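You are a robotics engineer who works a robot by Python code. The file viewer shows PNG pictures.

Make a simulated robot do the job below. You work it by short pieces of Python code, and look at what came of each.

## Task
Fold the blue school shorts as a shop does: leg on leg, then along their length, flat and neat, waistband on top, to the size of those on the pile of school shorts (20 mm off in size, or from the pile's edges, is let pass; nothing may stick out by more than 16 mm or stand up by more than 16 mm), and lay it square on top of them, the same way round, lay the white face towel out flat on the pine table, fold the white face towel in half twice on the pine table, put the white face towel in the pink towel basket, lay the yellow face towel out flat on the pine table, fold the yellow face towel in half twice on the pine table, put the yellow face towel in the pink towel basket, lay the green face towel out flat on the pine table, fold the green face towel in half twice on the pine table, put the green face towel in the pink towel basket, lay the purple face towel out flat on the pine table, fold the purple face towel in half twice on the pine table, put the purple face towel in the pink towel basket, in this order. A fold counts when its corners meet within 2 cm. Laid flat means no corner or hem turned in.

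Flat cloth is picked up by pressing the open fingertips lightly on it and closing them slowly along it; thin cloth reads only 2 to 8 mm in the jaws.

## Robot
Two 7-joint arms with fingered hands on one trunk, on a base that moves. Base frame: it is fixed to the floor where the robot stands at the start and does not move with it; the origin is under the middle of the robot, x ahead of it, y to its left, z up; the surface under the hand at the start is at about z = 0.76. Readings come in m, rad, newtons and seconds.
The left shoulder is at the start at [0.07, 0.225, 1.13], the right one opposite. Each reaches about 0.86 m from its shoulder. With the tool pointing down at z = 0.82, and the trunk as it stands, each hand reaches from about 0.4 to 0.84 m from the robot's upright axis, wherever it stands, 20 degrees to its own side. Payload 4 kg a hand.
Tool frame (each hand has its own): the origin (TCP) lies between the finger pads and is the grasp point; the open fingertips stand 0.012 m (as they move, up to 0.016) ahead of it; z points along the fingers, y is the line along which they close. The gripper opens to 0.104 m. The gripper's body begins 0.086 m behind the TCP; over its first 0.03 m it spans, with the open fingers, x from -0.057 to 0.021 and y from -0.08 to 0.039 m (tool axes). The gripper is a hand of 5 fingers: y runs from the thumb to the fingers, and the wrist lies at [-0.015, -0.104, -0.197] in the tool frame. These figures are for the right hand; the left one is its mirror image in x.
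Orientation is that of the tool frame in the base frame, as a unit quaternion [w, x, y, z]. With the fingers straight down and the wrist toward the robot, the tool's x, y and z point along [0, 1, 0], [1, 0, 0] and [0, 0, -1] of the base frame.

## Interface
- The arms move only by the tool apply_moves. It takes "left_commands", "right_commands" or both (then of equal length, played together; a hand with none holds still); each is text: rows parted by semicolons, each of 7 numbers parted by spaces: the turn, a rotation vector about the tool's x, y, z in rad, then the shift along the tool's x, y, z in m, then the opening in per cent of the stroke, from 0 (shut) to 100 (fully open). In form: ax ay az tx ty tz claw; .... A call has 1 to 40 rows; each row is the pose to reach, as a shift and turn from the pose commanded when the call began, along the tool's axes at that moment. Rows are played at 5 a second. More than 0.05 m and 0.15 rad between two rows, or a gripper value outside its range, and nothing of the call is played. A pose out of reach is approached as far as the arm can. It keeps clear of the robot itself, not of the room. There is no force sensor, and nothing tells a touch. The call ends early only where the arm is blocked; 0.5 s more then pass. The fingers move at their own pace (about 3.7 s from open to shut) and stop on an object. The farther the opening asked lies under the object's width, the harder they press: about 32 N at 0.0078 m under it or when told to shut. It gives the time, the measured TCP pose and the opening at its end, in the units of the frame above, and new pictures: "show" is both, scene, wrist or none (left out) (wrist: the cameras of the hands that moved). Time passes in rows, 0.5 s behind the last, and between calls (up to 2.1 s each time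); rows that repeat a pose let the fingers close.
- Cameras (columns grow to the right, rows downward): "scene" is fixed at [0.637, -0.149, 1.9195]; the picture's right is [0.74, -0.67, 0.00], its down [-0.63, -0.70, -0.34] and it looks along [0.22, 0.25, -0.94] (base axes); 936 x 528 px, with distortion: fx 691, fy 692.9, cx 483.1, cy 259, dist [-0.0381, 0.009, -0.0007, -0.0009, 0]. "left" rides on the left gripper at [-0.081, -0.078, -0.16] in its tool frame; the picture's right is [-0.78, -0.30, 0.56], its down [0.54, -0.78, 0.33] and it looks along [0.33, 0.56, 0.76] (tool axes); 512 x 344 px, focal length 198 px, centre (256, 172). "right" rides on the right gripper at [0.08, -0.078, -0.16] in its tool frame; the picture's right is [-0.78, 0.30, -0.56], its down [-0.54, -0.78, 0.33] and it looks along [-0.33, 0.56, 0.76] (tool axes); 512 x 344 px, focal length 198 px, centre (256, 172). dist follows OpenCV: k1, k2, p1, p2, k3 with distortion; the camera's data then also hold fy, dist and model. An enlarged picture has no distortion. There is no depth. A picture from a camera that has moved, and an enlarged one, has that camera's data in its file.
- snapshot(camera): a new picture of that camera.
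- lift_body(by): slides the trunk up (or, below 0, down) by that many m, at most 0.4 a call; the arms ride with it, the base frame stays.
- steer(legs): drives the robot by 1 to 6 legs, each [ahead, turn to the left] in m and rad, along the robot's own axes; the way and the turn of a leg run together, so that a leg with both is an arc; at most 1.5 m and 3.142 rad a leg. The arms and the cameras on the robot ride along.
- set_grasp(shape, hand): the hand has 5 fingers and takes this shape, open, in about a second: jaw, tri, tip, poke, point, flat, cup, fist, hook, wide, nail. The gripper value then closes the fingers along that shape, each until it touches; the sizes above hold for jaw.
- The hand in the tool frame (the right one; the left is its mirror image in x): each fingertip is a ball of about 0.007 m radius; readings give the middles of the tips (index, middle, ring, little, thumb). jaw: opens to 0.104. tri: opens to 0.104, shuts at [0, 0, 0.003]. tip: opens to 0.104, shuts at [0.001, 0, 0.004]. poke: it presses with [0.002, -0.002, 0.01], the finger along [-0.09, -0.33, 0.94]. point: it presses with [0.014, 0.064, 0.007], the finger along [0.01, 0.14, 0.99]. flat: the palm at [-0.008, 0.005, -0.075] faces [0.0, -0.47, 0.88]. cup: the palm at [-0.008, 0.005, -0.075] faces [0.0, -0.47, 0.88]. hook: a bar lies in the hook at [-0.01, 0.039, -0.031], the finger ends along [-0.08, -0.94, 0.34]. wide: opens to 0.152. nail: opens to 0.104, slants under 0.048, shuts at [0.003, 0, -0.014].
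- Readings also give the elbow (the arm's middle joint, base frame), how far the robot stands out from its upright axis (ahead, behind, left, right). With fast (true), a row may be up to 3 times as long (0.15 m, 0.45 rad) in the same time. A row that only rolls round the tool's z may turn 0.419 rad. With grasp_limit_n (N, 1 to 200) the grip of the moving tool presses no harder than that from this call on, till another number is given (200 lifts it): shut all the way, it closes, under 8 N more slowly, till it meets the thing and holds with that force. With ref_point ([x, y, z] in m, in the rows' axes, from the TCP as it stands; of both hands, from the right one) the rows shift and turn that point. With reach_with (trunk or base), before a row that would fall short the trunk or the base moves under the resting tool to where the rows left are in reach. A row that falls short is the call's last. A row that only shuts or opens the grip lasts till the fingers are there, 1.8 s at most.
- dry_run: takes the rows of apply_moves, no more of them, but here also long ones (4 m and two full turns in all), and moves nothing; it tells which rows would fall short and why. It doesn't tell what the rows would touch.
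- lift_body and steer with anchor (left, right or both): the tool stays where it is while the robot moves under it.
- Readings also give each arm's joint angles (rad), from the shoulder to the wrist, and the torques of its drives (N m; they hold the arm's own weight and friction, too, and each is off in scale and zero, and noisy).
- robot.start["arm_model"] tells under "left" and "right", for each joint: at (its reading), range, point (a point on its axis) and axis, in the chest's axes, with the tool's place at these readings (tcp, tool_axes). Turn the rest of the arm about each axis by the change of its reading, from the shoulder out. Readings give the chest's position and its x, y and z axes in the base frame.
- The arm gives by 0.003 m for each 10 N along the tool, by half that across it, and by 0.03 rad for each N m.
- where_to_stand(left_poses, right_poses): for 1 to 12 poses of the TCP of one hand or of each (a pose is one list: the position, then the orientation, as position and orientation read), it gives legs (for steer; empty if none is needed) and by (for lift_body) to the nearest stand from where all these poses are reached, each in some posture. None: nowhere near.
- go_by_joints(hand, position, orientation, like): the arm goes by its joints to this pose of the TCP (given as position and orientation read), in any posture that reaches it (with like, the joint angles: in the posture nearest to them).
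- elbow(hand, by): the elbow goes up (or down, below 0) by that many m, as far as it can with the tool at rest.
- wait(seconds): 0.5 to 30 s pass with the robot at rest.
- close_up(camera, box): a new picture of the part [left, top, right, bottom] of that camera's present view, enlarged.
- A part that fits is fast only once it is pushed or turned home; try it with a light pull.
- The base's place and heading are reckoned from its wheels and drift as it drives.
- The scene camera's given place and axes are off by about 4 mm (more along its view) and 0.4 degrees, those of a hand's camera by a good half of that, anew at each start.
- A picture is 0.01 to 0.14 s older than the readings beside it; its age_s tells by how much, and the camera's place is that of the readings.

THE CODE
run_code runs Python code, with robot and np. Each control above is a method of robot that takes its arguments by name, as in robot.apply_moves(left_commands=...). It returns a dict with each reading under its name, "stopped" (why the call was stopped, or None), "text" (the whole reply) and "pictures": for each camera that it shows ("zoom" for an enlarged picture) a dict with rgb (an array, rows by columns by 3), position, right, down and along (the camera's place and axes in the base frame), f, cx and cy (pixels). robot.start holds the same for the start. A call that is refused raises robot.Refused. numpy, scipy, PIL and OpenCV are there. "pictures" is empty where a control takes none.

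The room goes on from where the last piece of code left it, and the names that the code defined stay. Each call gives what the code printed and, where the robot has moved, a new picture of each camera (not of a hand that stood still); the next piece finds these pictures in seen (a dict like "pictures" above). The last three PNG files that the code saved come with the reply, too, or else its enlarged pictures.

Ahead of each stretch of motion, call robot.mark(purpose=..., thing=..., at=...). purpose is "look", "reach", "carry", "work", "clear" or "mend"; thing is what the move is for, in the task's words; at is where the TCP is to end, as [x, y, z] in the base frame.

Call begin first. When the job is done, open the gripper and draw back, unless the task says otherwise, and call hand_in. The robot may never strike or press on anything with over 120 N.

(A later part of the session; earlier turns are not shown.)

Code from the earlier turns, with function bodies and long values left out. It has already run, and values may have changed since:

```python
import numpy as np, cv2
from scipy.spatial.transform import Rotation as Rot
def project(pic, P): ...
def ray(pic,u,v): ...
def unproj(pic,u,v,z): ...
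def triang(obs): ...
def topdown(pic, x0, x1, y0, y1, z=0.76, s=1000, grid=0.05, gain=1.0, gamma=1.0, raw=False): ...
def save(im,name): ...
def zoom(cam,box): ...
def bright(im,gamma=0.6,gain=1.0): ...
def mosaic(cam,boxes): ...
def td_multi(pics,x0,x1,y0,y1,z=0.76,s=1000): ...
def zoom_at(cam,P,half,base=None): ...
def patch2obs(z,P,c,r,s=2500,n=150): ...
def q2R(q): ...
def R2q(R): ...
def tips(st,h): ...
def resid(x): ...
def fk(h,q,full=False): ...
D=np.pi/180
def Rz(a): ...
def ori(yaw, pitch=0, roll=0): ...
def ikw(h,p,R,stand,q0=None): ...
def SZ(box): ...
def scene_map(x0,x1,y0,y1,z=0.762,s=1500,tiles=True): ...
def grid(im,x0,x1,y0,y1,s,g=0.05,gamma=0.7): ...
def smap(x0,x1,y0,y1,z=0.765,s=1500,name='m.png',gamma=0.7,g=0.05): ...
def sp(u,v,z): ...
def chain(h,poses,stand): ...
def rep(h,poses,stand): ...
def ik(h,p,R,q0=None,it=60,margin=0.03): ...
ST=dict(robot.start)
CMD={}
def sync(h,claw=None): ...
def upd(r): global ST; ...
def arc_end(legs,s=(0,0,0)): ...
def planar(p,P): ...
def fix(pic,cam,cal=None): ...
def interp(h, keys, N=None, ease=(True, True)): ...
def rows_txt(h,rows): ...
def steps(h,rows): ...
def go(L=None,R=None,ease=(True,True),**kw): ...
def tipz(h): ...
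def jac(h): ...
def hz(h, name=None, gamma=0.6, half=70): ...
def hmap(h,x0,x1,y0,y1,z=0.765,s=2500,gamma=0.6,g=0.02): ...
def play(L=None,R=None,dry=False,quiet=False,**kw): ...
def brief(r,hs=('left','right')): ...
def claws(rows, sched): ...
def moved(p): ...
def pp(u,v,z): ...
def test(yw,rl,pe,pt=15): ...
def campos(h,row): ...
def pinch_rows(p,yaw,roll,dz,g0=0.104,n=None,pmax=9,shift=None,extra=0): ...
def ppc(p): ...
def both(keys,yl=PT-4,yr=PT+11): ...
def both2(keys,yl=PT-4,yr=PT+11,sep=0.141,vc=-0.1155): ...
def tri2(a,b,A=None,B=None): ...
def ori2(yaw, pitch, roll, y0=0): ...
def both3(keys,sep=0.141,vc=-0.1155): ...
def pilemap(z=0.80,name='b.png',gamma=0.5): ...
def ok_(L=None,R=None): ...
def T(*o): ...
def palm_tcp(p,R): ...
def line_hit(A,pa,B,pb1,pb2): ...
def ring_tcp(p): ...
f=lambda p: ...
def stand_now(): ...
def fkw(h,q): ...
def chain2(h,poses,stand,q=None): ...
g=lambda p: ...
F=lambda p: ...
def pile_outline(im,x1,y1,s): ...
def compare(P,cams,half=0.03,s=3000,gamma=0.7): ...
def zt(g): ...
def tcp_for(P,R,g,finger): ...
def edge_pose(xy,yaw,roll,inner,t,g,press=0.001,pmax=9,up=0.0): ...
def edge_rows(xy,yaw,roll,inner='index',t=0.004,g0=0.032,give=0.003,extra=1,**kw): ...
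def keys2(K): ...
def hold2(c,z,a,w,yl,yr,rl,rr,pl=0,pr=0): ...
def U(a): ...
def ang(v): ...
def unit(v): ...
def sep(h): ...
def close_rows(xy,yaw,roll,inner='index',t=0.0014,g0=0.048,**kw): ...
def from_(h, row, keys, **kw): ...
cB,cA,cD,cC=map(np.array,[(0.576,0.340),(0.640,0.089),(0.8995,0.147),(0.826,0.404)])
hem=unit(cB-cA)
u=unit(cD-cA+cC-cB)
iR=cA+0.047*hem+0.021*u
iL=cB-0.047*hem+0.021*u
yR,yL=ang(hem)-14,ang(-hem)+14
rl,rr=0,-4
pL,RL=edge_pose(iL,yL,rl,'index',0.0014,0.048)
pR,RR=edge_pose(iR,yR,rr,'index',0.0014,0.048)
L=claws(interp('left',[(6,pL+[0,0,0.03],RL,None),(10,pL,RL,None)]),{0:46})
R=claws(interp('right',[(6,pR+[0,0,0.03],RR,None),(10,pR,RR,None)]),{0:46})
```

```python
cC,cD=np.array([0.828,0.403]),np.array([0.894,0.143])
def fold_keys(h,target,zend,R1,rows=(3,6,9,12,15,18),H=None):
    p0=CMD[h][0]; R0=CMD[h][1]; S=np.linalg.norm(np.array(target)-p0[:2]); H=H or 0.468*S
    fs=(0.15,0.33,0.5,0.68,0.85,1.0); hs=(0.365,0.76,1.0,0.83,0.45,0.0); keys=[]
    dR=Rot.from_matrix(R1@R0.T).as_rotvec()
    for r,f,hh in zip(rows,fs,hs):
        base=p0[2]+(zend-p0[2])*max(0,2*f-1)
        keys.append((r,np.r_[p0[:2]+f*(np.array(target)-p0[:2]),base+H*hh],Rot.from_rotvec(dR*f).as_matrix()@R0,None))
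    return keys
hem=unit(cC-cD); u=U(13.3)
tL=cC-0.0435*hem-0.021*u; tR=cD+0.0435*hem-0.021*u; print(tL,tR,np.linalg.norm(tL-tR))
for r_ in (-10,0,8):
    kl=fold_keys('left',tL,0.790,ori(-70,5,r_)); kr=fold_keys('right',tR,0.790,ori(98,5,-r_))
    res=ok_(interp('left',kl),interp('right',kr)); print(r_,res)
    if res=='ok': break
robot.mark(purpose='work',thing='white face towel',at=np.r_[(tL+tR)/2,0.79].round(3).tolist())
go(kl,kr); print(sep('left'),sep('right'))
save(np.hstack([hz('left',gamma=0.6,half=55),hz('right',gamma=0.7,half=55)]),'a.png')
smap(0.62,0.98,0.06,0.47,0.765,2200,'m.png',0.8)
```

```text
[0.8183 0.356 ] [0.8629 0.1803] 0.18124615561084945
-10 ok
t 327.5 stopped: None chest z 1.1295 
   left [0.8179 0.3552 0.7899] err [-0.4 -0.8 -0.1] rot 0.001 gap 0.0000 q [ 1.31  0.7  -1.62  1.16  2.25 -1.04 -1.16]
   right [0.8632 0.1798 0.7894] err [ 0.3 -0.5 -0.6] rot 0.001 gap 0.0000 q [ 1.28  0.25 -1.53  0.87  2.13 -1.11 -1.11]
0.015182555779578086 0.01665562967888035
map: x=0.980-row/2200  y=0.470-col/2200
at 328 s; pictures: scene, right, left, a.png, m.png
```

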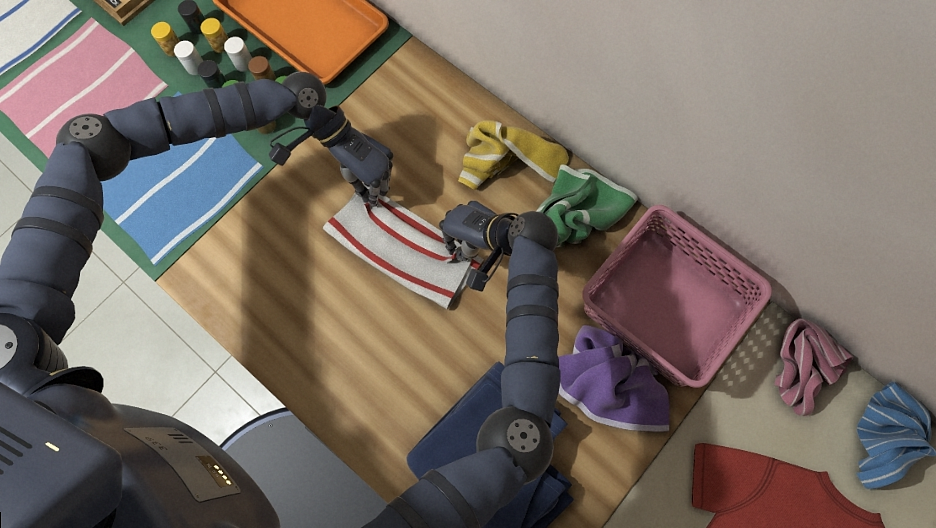

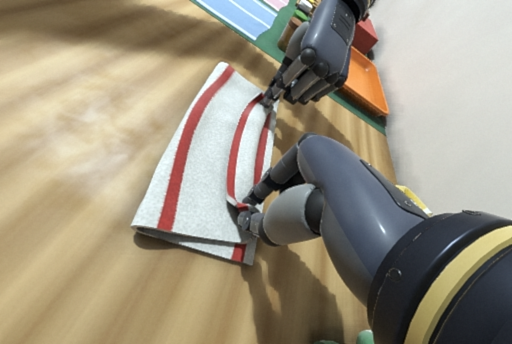

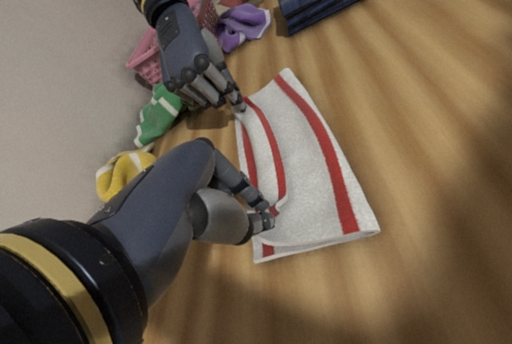

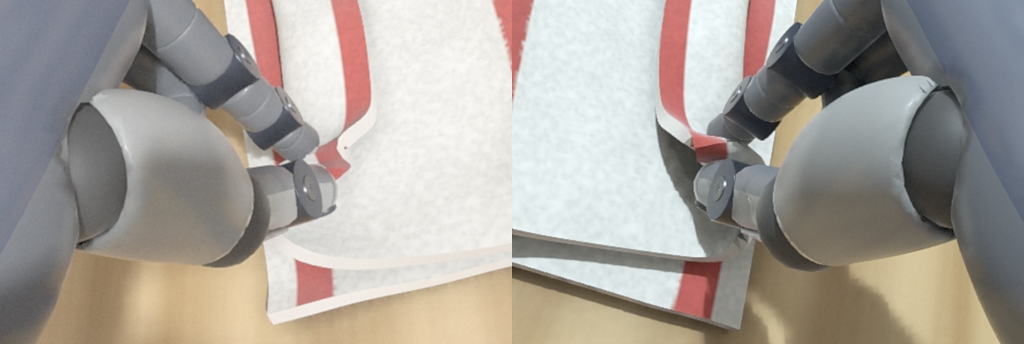

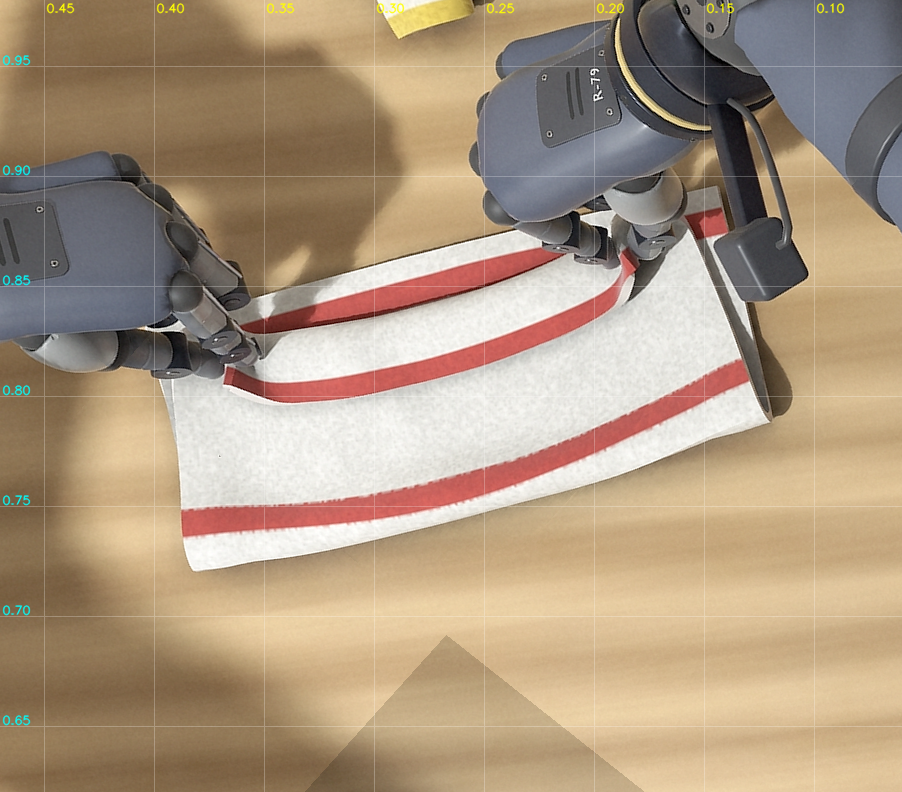

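```python
tL=cC-0.0435*hem-0.060*u; tR=cD+0.0435*hem-0.060*u
for r_ in (-35,-28,-20,-12):
    kl=[(3,np.r_[tL+0.024*u,0.822],ori(-72,5,(r_-10)/2),None),(7,np.r_[tL,0.834],ori(-74,5,r_),None)]
    kr=[(3,np.r_[tR+0.024*u,0.822],ori(99,5,-(r_-10)/2),None),(7,np.r_[tR,0.834],ori(100,5,-r_),None)]
    res=ok_(interp('left',kl),interp('right',kr)); print(r_,res)
    if res=='ok': break
robot.mark(purpose='work',thing='white face towel',at=np.r_[(tL+tR)/2,0.834].round(3).tolist())
go(kl,kr); print(sep('left'),sep('right'))
save(np.hstack([hz('left',gamma=0.6,half=75),hz('right',gamma=0.7,half=75)]),'a.png')
smap(0.62,0.98,0.06,0.47,0.765,2200,'m.png',0.8)
```

```text
-35 ok
t 329.3 stopped: None chest z 1.1297 
   left [0.7808 0.3471 0.8341] err [0.5 0.1 0.1] rot 0.004 gap 0.0000 q [ 1.34  0.57 -1.63  0.88  2.44 -1.5  -1.05]
   right [0.8259 0.1713 0.8334] err [ 1.  -0.1 -0.6] rot 0.003 gap 0.0000 q [ 1.3   0.06 -1.47  0.46  2.27 -1.59 -1.03]
0.015182555779578086 0.016282813024781684
map: x=0.980-row/2200  y=0.470-col/2200
at 329 s; pictures: scene, right, left, a.png, m.png
```

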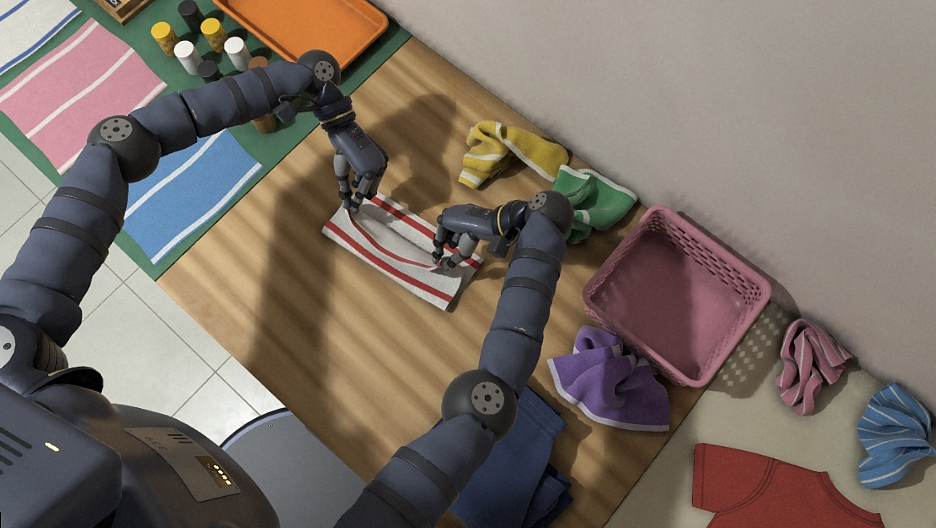

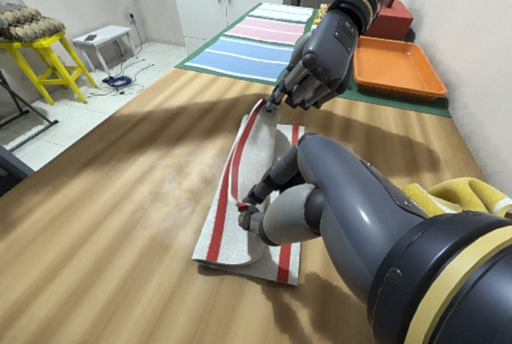

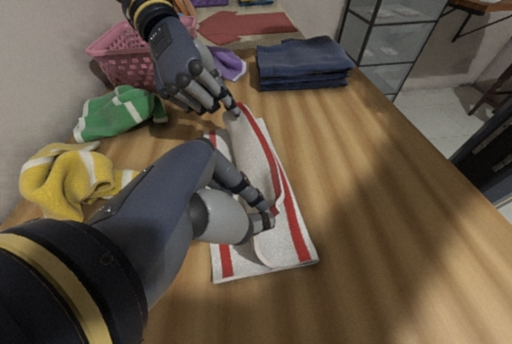

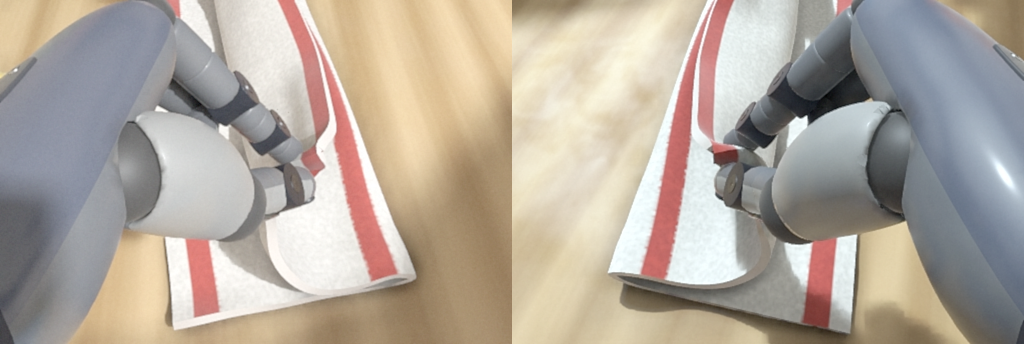

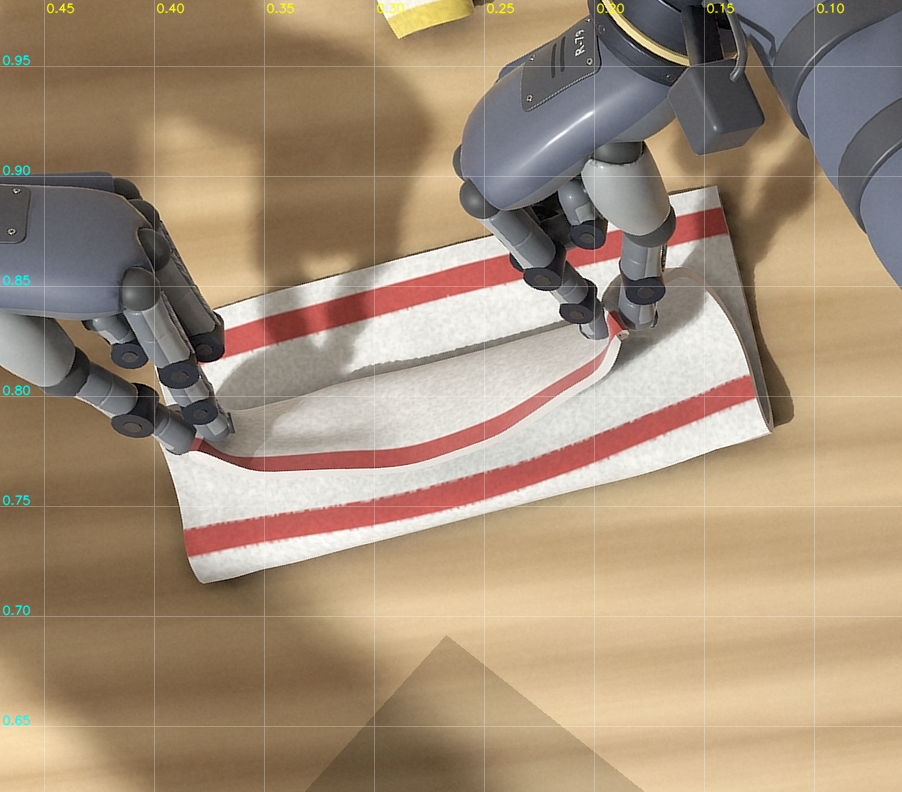

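```python
am=robot.start['arm_model']['left']; 
print({k:(v['range'] if isinstance(v,dict) and 'range' in v else None) for k,v in am.items()} if isinstance(am,dict) else am)
def PL(s,h): return np.r_[cC-0.0435*hem+s*u,0.765+h]
def PR(s,h): return np.r_[cD+0.0435*hem+s*u,0.765+h]
path=[(3,-0.095,0.104),(6,-0.135,0.117),(9,-0.152,0.102),(12,-0.118,0.066),(15,-0.085,0.043),(18,-0.055,0.038)]
for r_ in (-55,-48,-42,-35):
    rs=[-35,-35,-35,(-35+r_)/2,r_,r_]
    kl=[(n,PL(s,h),ori(-74,5,rr_),None) for (n,s,h),rr_ in zip(path,rs)]; kr=[(n,PR(s,h),ori(100,5,-rr_),None) for (n,s,h),rr_ in zip(path,rs)]
    res=ok_(interp('left',kl),interp('right',kr)); print(r_,res)
    if res=='ok': break
```

```text
{'at': None, 'range': None, 'point': None, 'axis': None, 'slides': None, 'tcp': None, 'tool_axes': None}
-55 left hand would fall short: row 16.. (row 16: the arm is stretched; short by 0.007 m and 0.0 rad; the last pose is in reach with the trunk moved by -0 | right hand would fall short: row 14.. (row 14: the arm is stretched; short by 0.007 m and 0.035 rad; no clear posture reaches the last pose from here;
-48 left hand would fall short: row 18 (row 18: the arm is stretched; short by 0.006 m and 0.0 rad; the last pose is in reach with the trunk moved by -0.0 | right hand would fall short: row 15.. (row 15: the arm is stretched; short by 0.008 m and 0.017 rad; no clear posture reaches the last pose from here;
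-42 right hand would fall short: row 16.. (row 16: the arm is stretched; short by 0.006 m and 0.0 rad; the last pose is in reach with the trunk moved by -
-35 right hand would fall short: row 18 (row 18: joint 4 at its end (1 is at the shoulder); short by 0.004 m and 0.0 rad; the last pose is in reach with t
at 329 s; pictures: scene
```

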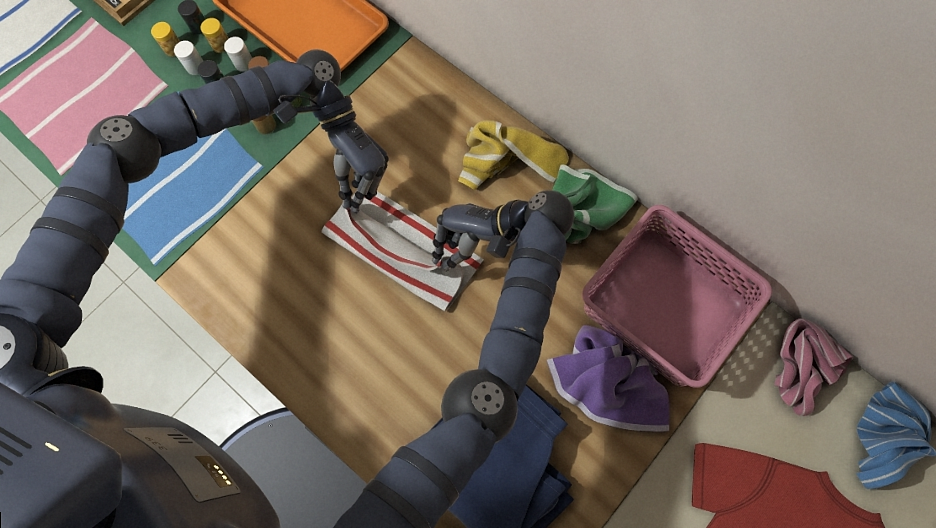

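```python
print(np.round(am['range'],2))
for yr_,rr0 in ((100,33),(92,33),(92,28),(85,28)):
    kl=[(n,PL(s,h),ori(-74,5,-35 if n<12 else -39),None) for (n,s,h) in path]; kr=[(n,PR(s,h),ori(100 if n<9 else yr_,5,35 if n<12 else rr0),None) for (n,s,h) in path]
    kl2=kl+[(20,PL(-0.04,0.036),None,None)]; kr2=kr+[(20,PR(-0.04,0.036),None,None)]
    res=ok_(interp('left',kl2),interp('right',kr2)); print(yr_,rr0,res)
    if res=='ok': break
assert res=='ok'
robot.mark(purpose='mend',thing='white face towel',at=((PL(-0.055,0.038)+PR(-0.055,0.038))/2).round(3).tolist())
go(kl,kr); print(sep('left'),sep('right'))
save(np.hstack([hz('left',gamma=0.6,half=75),hz('right',gamma=0.7,half=75)]),'a.png')
smap(0.62,0.98,0.06,0.47,0.765,2200,'m.png',0.8)
```

```text
[[-1.15  2.97]
 [-0.4   2.57]
 [-2.57  2.57]
 [ 0.03  2.51]
 [-2.86  2.86]
 [-2.01  2.01]
 [-3.    3.  ]]
100 33 right hand would fall short: row 19.. (row 19: joint 4 at its end (1 is at the shoulder); short by 0.007 m and 0.0 rad; the last pose is in reach with
92 33 ok
t 333.3 stopped: None chest z 1.1296 
   left [0.7851 0.3479 0.8029] err [-0.1 -0.3 -0.1] rot 0.004 gap 0.0000 q [ 1.27  0.44 -1.63  0.63  2.46 -1.61 -1.13]
   right [0.8297 0.1726 0.8029] err [-0.1  0.1 -0.1] rot 0.005 gap 0.0000 q [ 1.25  0.17 -1.48  0.64  2.27 -1.38 -0.95]
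0.015182555779578086 0.016282813024781684
map: x=0.980-row/2200  y=0.470-col/2200
at 334 s; pictures: scene, right, left, a.png, m.png
```

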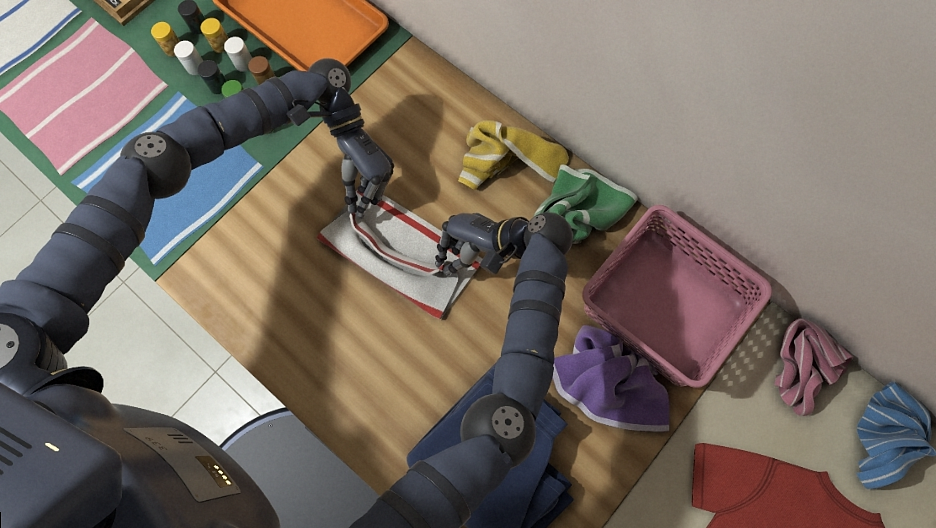

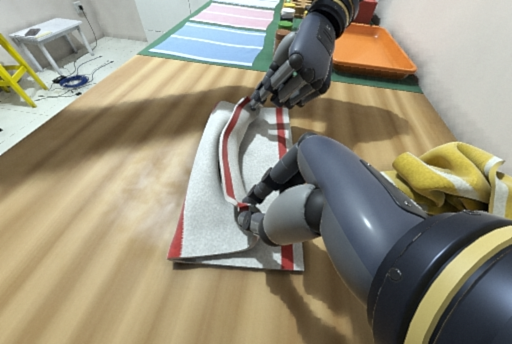

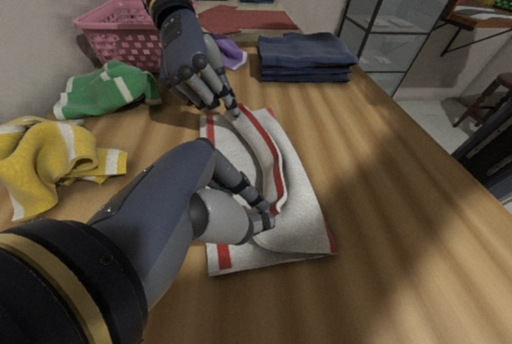

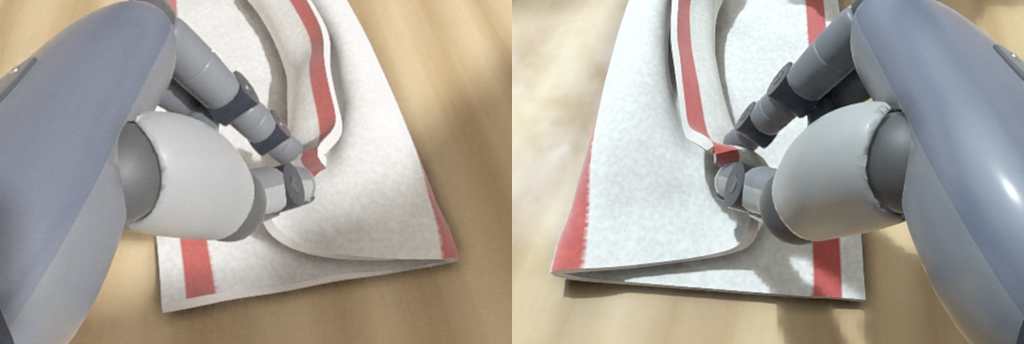

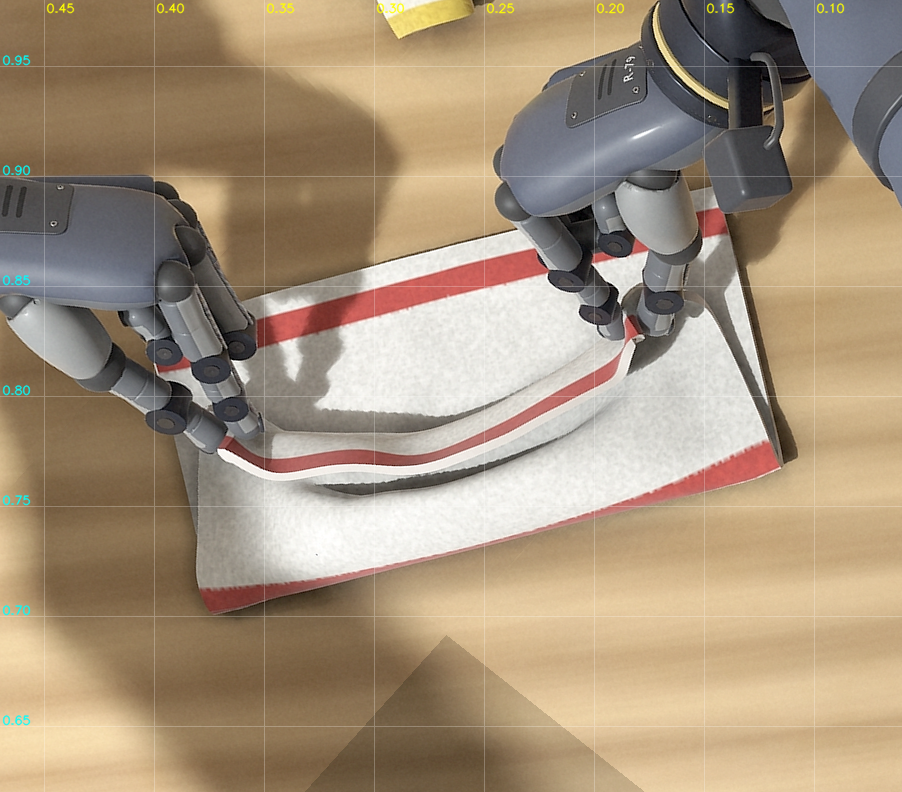

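```python
robot.mark(purpose='work',thing='white face towel',at=((PL(-0.053,0.042)+PR(-0.053,0.042))/2).round(3).tolist())
kl=[(4,PL(-0.053,0.042)+np.r_[0.0065*hem,0],ori(-78,5,-39),None)]; kr=[(4,PR(-0.053,0.042)-np.r_[0.0065*hem,0],ori(96,5,34),None)]
go(kl,kr); print(sep('left'),sep('right'))
save(np.hstack([hz('left',gamma=0.6,half=75),hz('right',gamma=0.7,half=75)]),'a.png')
smap(0.62,0.98,0.06,0.47,0.765,2200,'m.png',0.8)
```

```text
t 335.2 stopped: None chest z 1.1296 
   left [0.7857 0.3548 0.8067] err [ 0.2 -0.1 -0.3] rot 0.007 gap 0.0000 q [ 1.28  0.38 -1.63  0.5   2.44 -1.71 -1.2 ]
   right [0.8335 0.1666 0.807 ] err [ 0.2 -0.1  0. ] rot 0.003 gap 0.0000 q [ 1.26  0.09 -1.48  0.47  2.27 -1.51 -1.04]
0.015182555779578086 0.016282813024781684
map: x=0.980-row/2200  y=0.470-col/2200
at 335 s; pictures: scene, right, left, a.png, m.png
```

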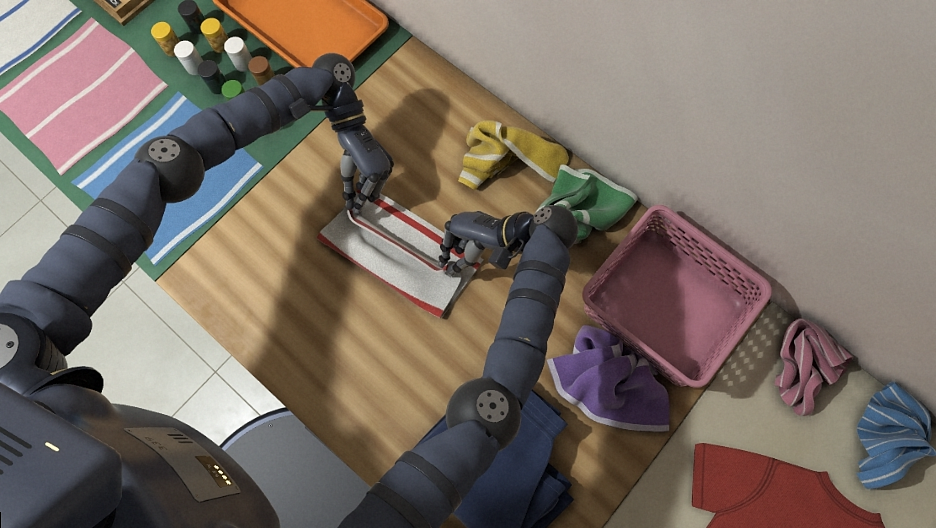

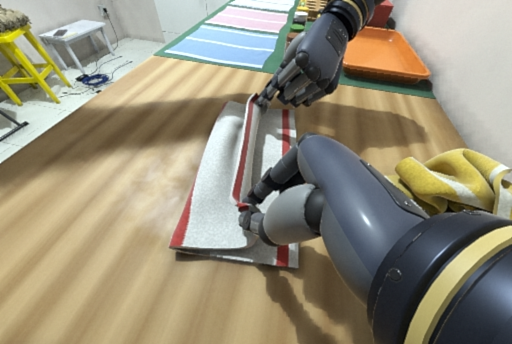

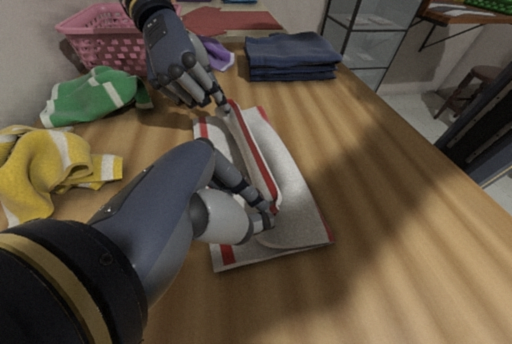

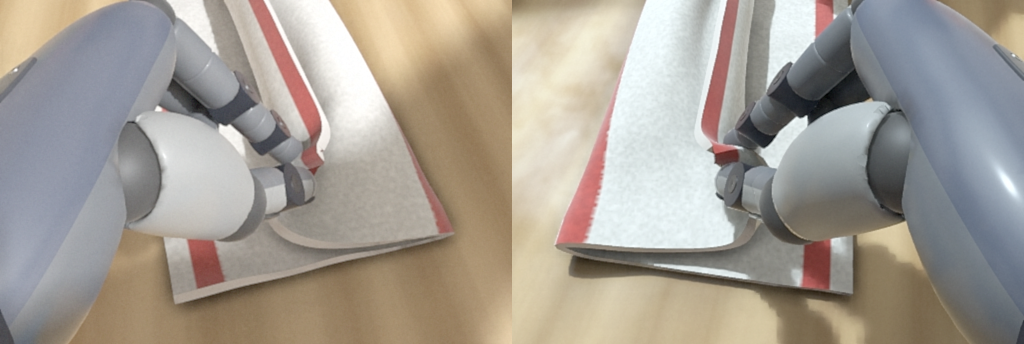

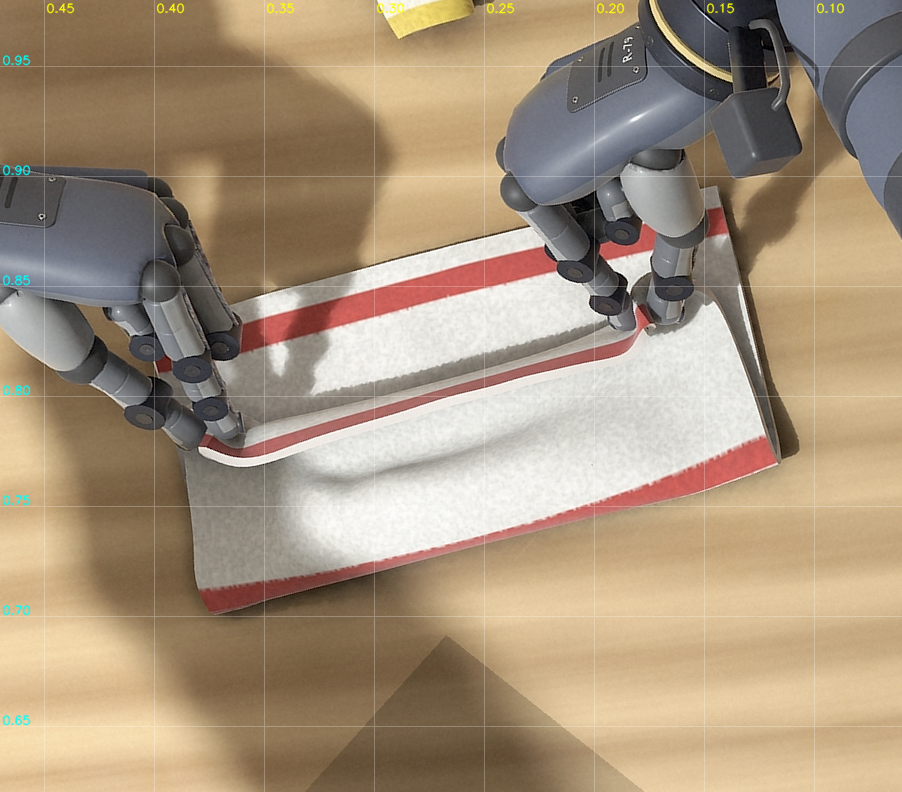

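```python
robot.mark(purpose='clear',thing='white face towel',at=((PL(-0.045,0.06)+PR(-0.045,0.06))/2).round(3).tolist())
o=np.r_[0.0065*hem,0]
kl=[(2,PL(-0.047,0.041)+o,ori(-78,5,-37),None),(4,PL(-0.043,0.043)+o,ori(-78,5,-34),None),(8,PL(-0.045,0.07)+o,ori(-76,3,-20),None)]
kr=[(2,PR(-0.047,0.041)-o,ori(96,5,32),None),(4,PR(-0.043,0.043)-o,ori(96,5,29),None),(8,PR(-0.045,0.07)-o,ori(94,3,16),None)]
play(claws(interp('left',kl),{2:35}),claws(interp('right',kr),{2:35}))
save(np.hstack([hz('left',gamma=0.6,half=85),hz('right',gamma=0.7,half=85)]),'a.png')
smap(0.62,0.98,0.06,0.47,0.765,2200,'m.png',0.8)
```

```text
t 337.5 stopped: None chest z 1.1293 
   left [0.7934 0.3568 0.835 ] err [0.1 0.  0. ] rot 0.002 gap 0.0376 q [ 1.38  0.66 -1.61  1.09  2.3  -1.33 -1.11]
   right [0.8417 0.1681 0.8347] err [ 0.6 -0.4 -0.3] rot 0.006 gap 0.0367 q [ 1.36  0.34 -1.55  1.04  2.15 -1.14 -0.88]
map: x=0.980-row/2200  y=0.470-col/2200
at 337 s; pictures: scene, right, left, a.png, m.png
```

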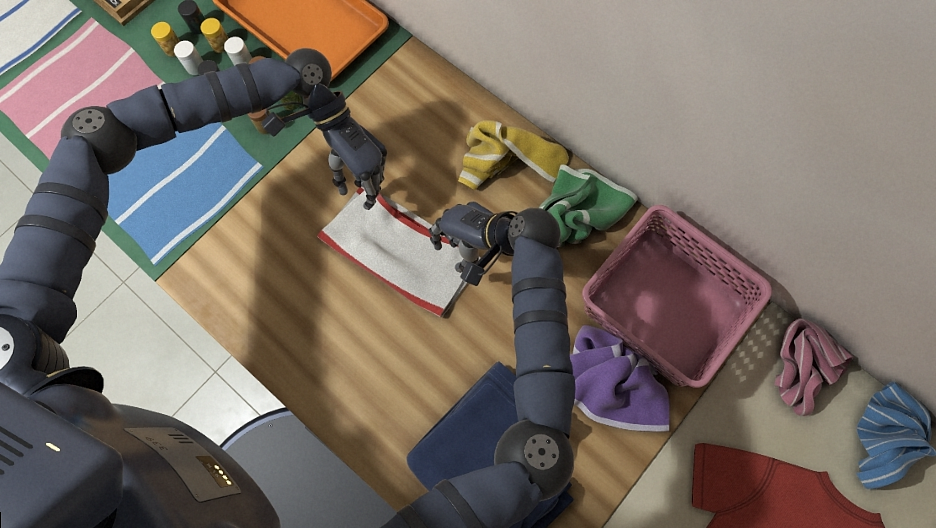

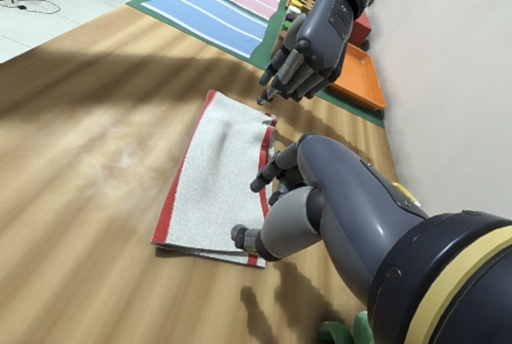

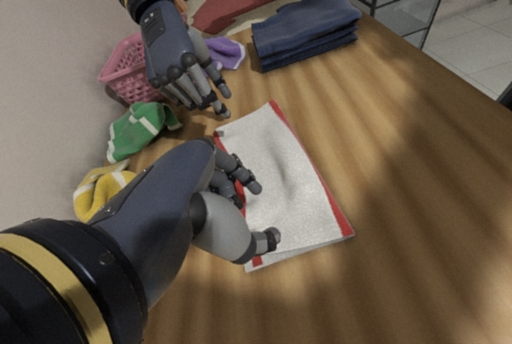

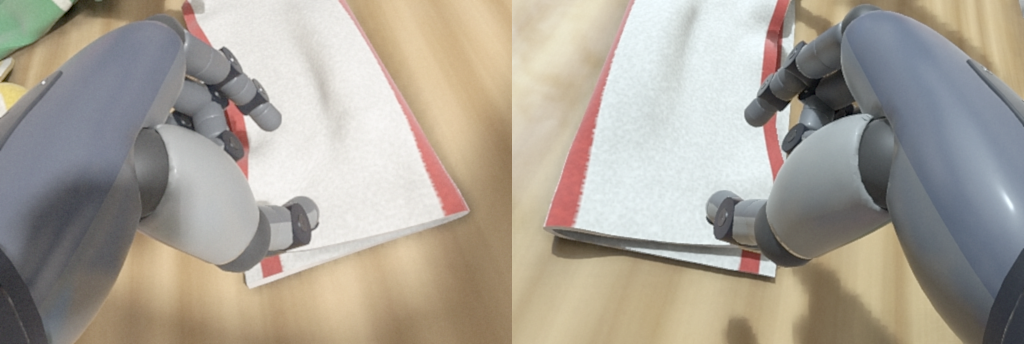

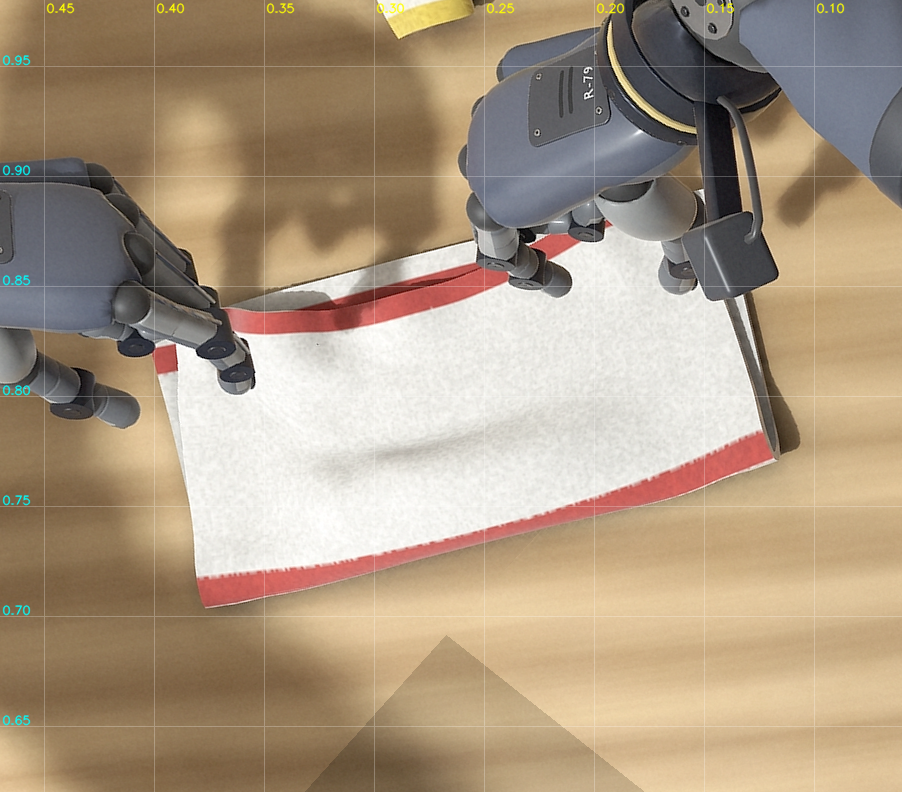

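```python
robot.mark(purpose='reach',thing='white face towel',at=[0.825,0.125,0.835])
L=interp('left',[(8,(0.715,0.44,0.89),ori(-45,0,8),None)])
R=claws(interp('right',[(8,(0.822,0.112,0.84),ori(100,0,-8),None)]),{0:52})
play(L,R)
smap(0.66,0.94,0.07,0.45,0.768,2400,'m.png',0.8,0.02)
a=hmap('left',0.76,0.87,0.33,0.43,0.768,4500,0.7,0.01); b=hmap('right',0.83,0.94,0.09,0.19,0.768,4500,0.8,0.01); save(np.hstack([a,b]),'a.png')
```

```text
t 339.4 stopped: None chest z 1.1289 
   left [0.7145 0.4395 0.8897] err [-0.5 -0.5 -0.3] rot 0.003 gap 0.0374 q [ 1.62  1.32 -1.76  2.04  1.56 -0.78 -0.29]
   right [0.8221 0.1118 0.8399] err [ 0.1 -0.2 -0.1] rot 0.001 gap 0.0534 q [ 1.44  0.65 -1.67  1.61  1.82 -0.82 -0.83]
map: x=0.940-row/2400  y=0.450-col/2400
at 339 s; pictures: scene, right, left, m.png, a.png
```

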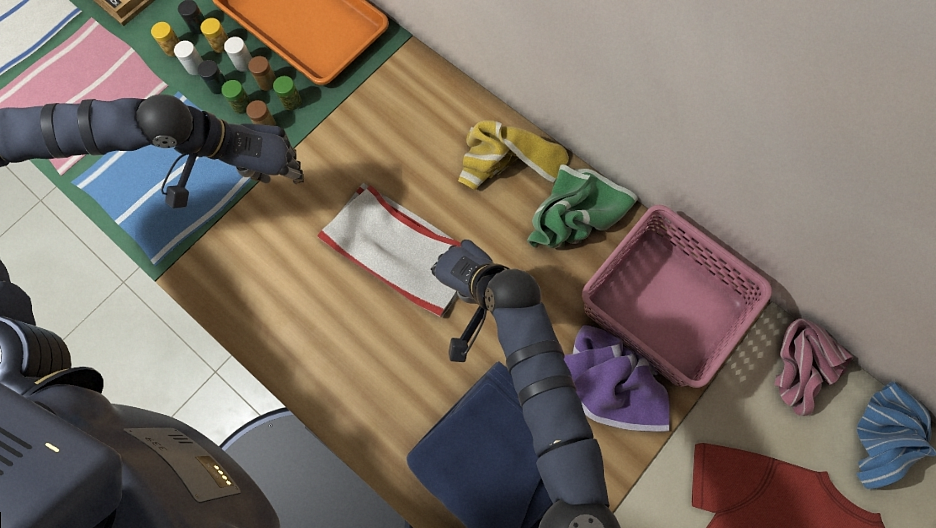

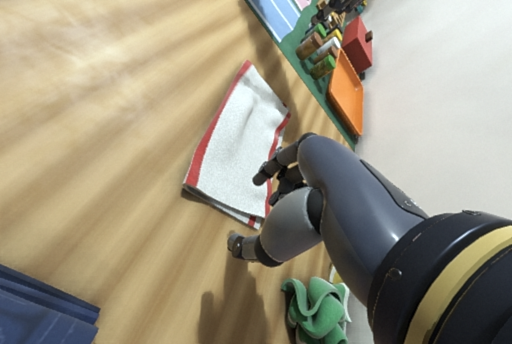

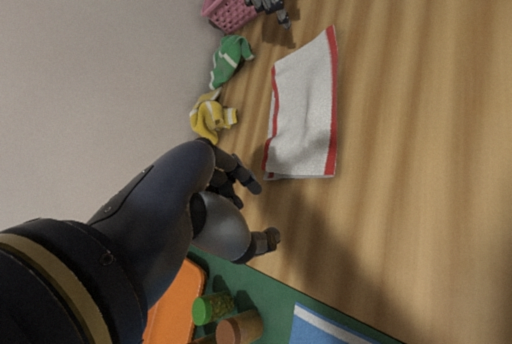

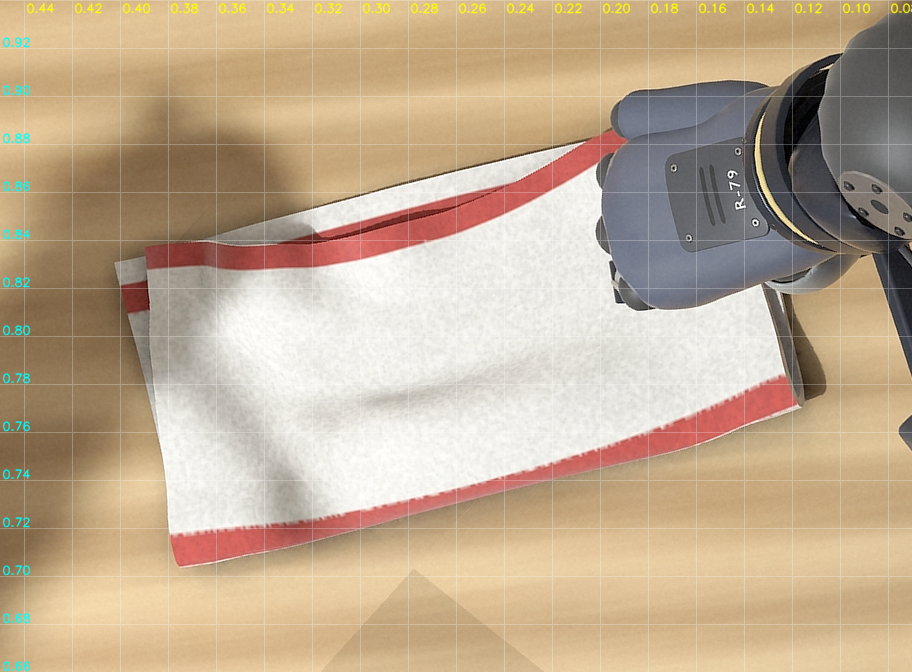

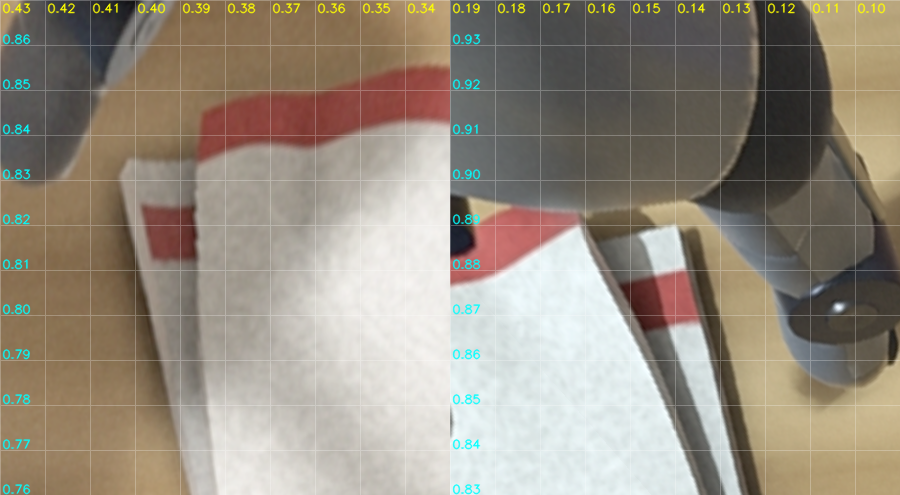

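```python
def zat(cam,P,hw=30):
    p=fix(robot.snapshot(camera=cam)['pictures'][cam],cam); uv=project(p,np.array([P]))[0]
    W,H=(936,528) if cam=='scene' else (512,344); hh=hw*H/W
    l=np.clip(uv[0]-hw,0,W-2*hw); t=np.clip(uv[1]-hh,0,H-2*hh)
    return fix(zoom(cam,[l,t,l+2*hw,t+2*hh]),cam)
z1=zat('right',(0.89,0.155,0.77),35); z2=zat('left',(0.89,0.155,0.77),35)
z3=zat('right',(0.83,0.39,0.77),35); z4=zat('left',(0.83,0.39,0.77),35)
save(np.vstack([np.hstack([bright(z1['rgb'],0.8),bright(z2['rgb'],0.7)]),np.hstack([bright(z3['rgb'],0.8),bright(z4['rgb'],0.7)])]),'a.png')
z5=zat('scene',(0.83,0.36,0.77),50); save(z5['rgb'],'b.png')
```

```text
at 339 s; pictures: a.png, b.png
```

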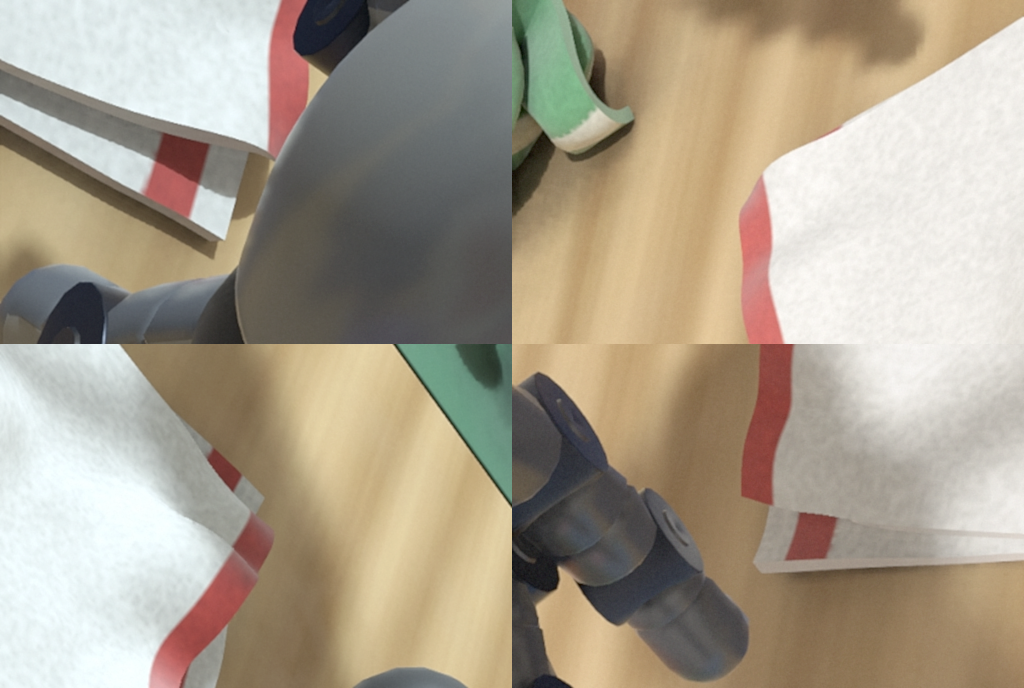

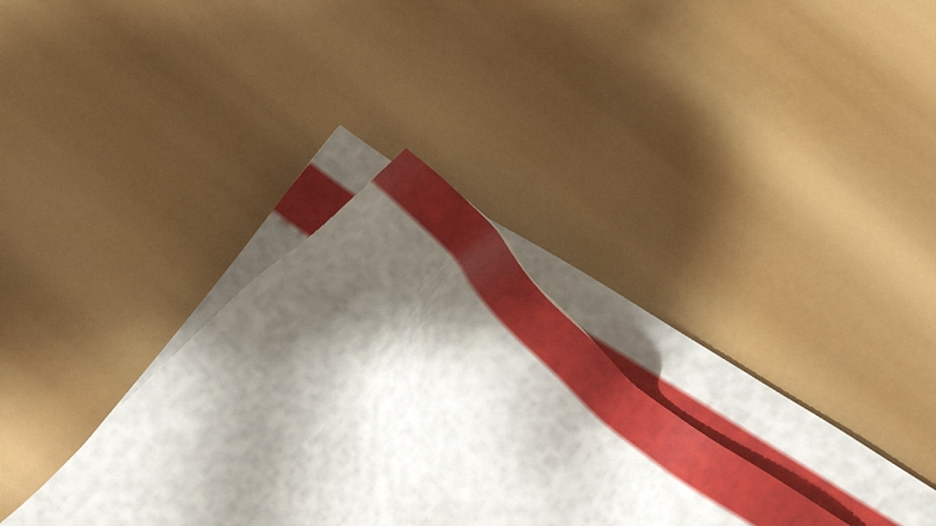

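```python
def tri(*o):
    P,res=triang(list(o)); return P,max(res)
Bt,e1=tri((z5,406,149),(z4,742-512,496-344)); Cl,e2=tri((z5,340,126),(z4,754-512,563-344),(z3,264,497-344))
print(Bt.round(4),Cl.round(4),e1,e2,'dist',np.linalg.norm(Bt-Cl))
print('hump L',tri((z5,510,245),(z3,257,578-344)))
At,e=tri((z1,268,153),(z2,764-512,174)); print('A top hem inner',At.round(4),e)
print('D',unproj(z1,226,238,0.766).round(4))
```

```text
[0.8361 0.3861 0.7759] [0.8297 0.4014 0.77  ] 0.0006334863382534854 0.0019801129788078278 dist 0.01752478445846912
hump L (array([0.8358, 0.3541, 0.7802]), np.float64(0.0013067787269755375))
A top hem inner [0.8885 0.1583 0.7733] 0.0013571708655466925
D [0.8918 0.1413 0.766 ]
at 339 s; pictures: none, as the robot has not moved
```

```python
def idx_pose(xy,z,yaw,pit,roll,g): R=ori(yaw,pit,roll); return tcp_for([xy[0],xy[1],z],R,g,'index'),R
sL=np.array([0.829,0.326]); eL=sL+0.058*hem; sR=np.array([0.864,0.215]); eR=sR-0.062*hem-0.005*u
gl,gr=0.037,0.053
robot.mark(purpose='work',thing='white face towel',at=np.r_[(sL+sR)/2,0.772].round(3).tolist())
kl=[(6,*idx_pose(sL+0.004*hem,0.805,-68,-4,4,gl),None),(9,*idx_pose(sL,0.7712,-70,-7,4,gl),None),(10,*idx_pose(sL+0.002*hem,0.7708,-70,-7,4,gl),None),(17,*idx_pose(eL,0.7708,-70,-7,4,gl),None),(21,*idx_pose(eL+0.02*hem-0.02*u,0.83,-62,-3,6,gl),None)]
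kr=[(6,*idx_pose(sR-0.004*hem,0.805,100,-3,-8,gr),None),(9,*idx_pose(sR,0.7707,100,-5,-8,gr),None),(10,*idx_pose(sR-0.002*hem,0.7703,100,-5,-8,gr),None),(17,*idx_pose(eR,0.7703,100,-5,-8,gr),None),(21,*idx_pose(eR-0.012*hem-0.035*u,0.825,101,0,-8,gr),None)]
L=interp('left',kl); R=interp('right',kr); print(ok_(L,R))
play(L,R)
z1=zat('right',(0.89,0.15,0.77),35); z2=zat('left',(0.89,0.15,0.77),35)
z3=zat('right',(0.83,0.395,0.77),35); z4=zat('left',(0.83,0.395,0.77),35)
save(np.vstack([np.hstack([bright(z1['rgb'],0.8),bright(z2['rgb'],0.7)]),np.hstack([bright(z3['rgb'],0.8),bright(z4['rgb'],0.7)])]),'a.png')
smap(0.66,0.94,0.07,0.45,0.768,2400,'m.png',0.8,0.02)
```

```text
ok
t 344.0 stopped: None chest z 1.129 
   left [0.7768 0.4202 0.8347] err [-0.5 -0.2  0. ] rot 0.003 gap 0.0384 q [ 1.48  1.04 -1.73  1.66  1.84 -0.82 -0.8 ]
   right [0.8496 0.0987 0.8281] err [ 0.  -0.9  0.2] rot 0.003 gap 0.0528 q [ 1.4   0.63 -1.63  1.48  1.88 -0.87 -0.99]
map: x=0.940-row/2400  y=0.450-col/2400
at 344 s; pictures: scene, right, left, a.png, m.png
```

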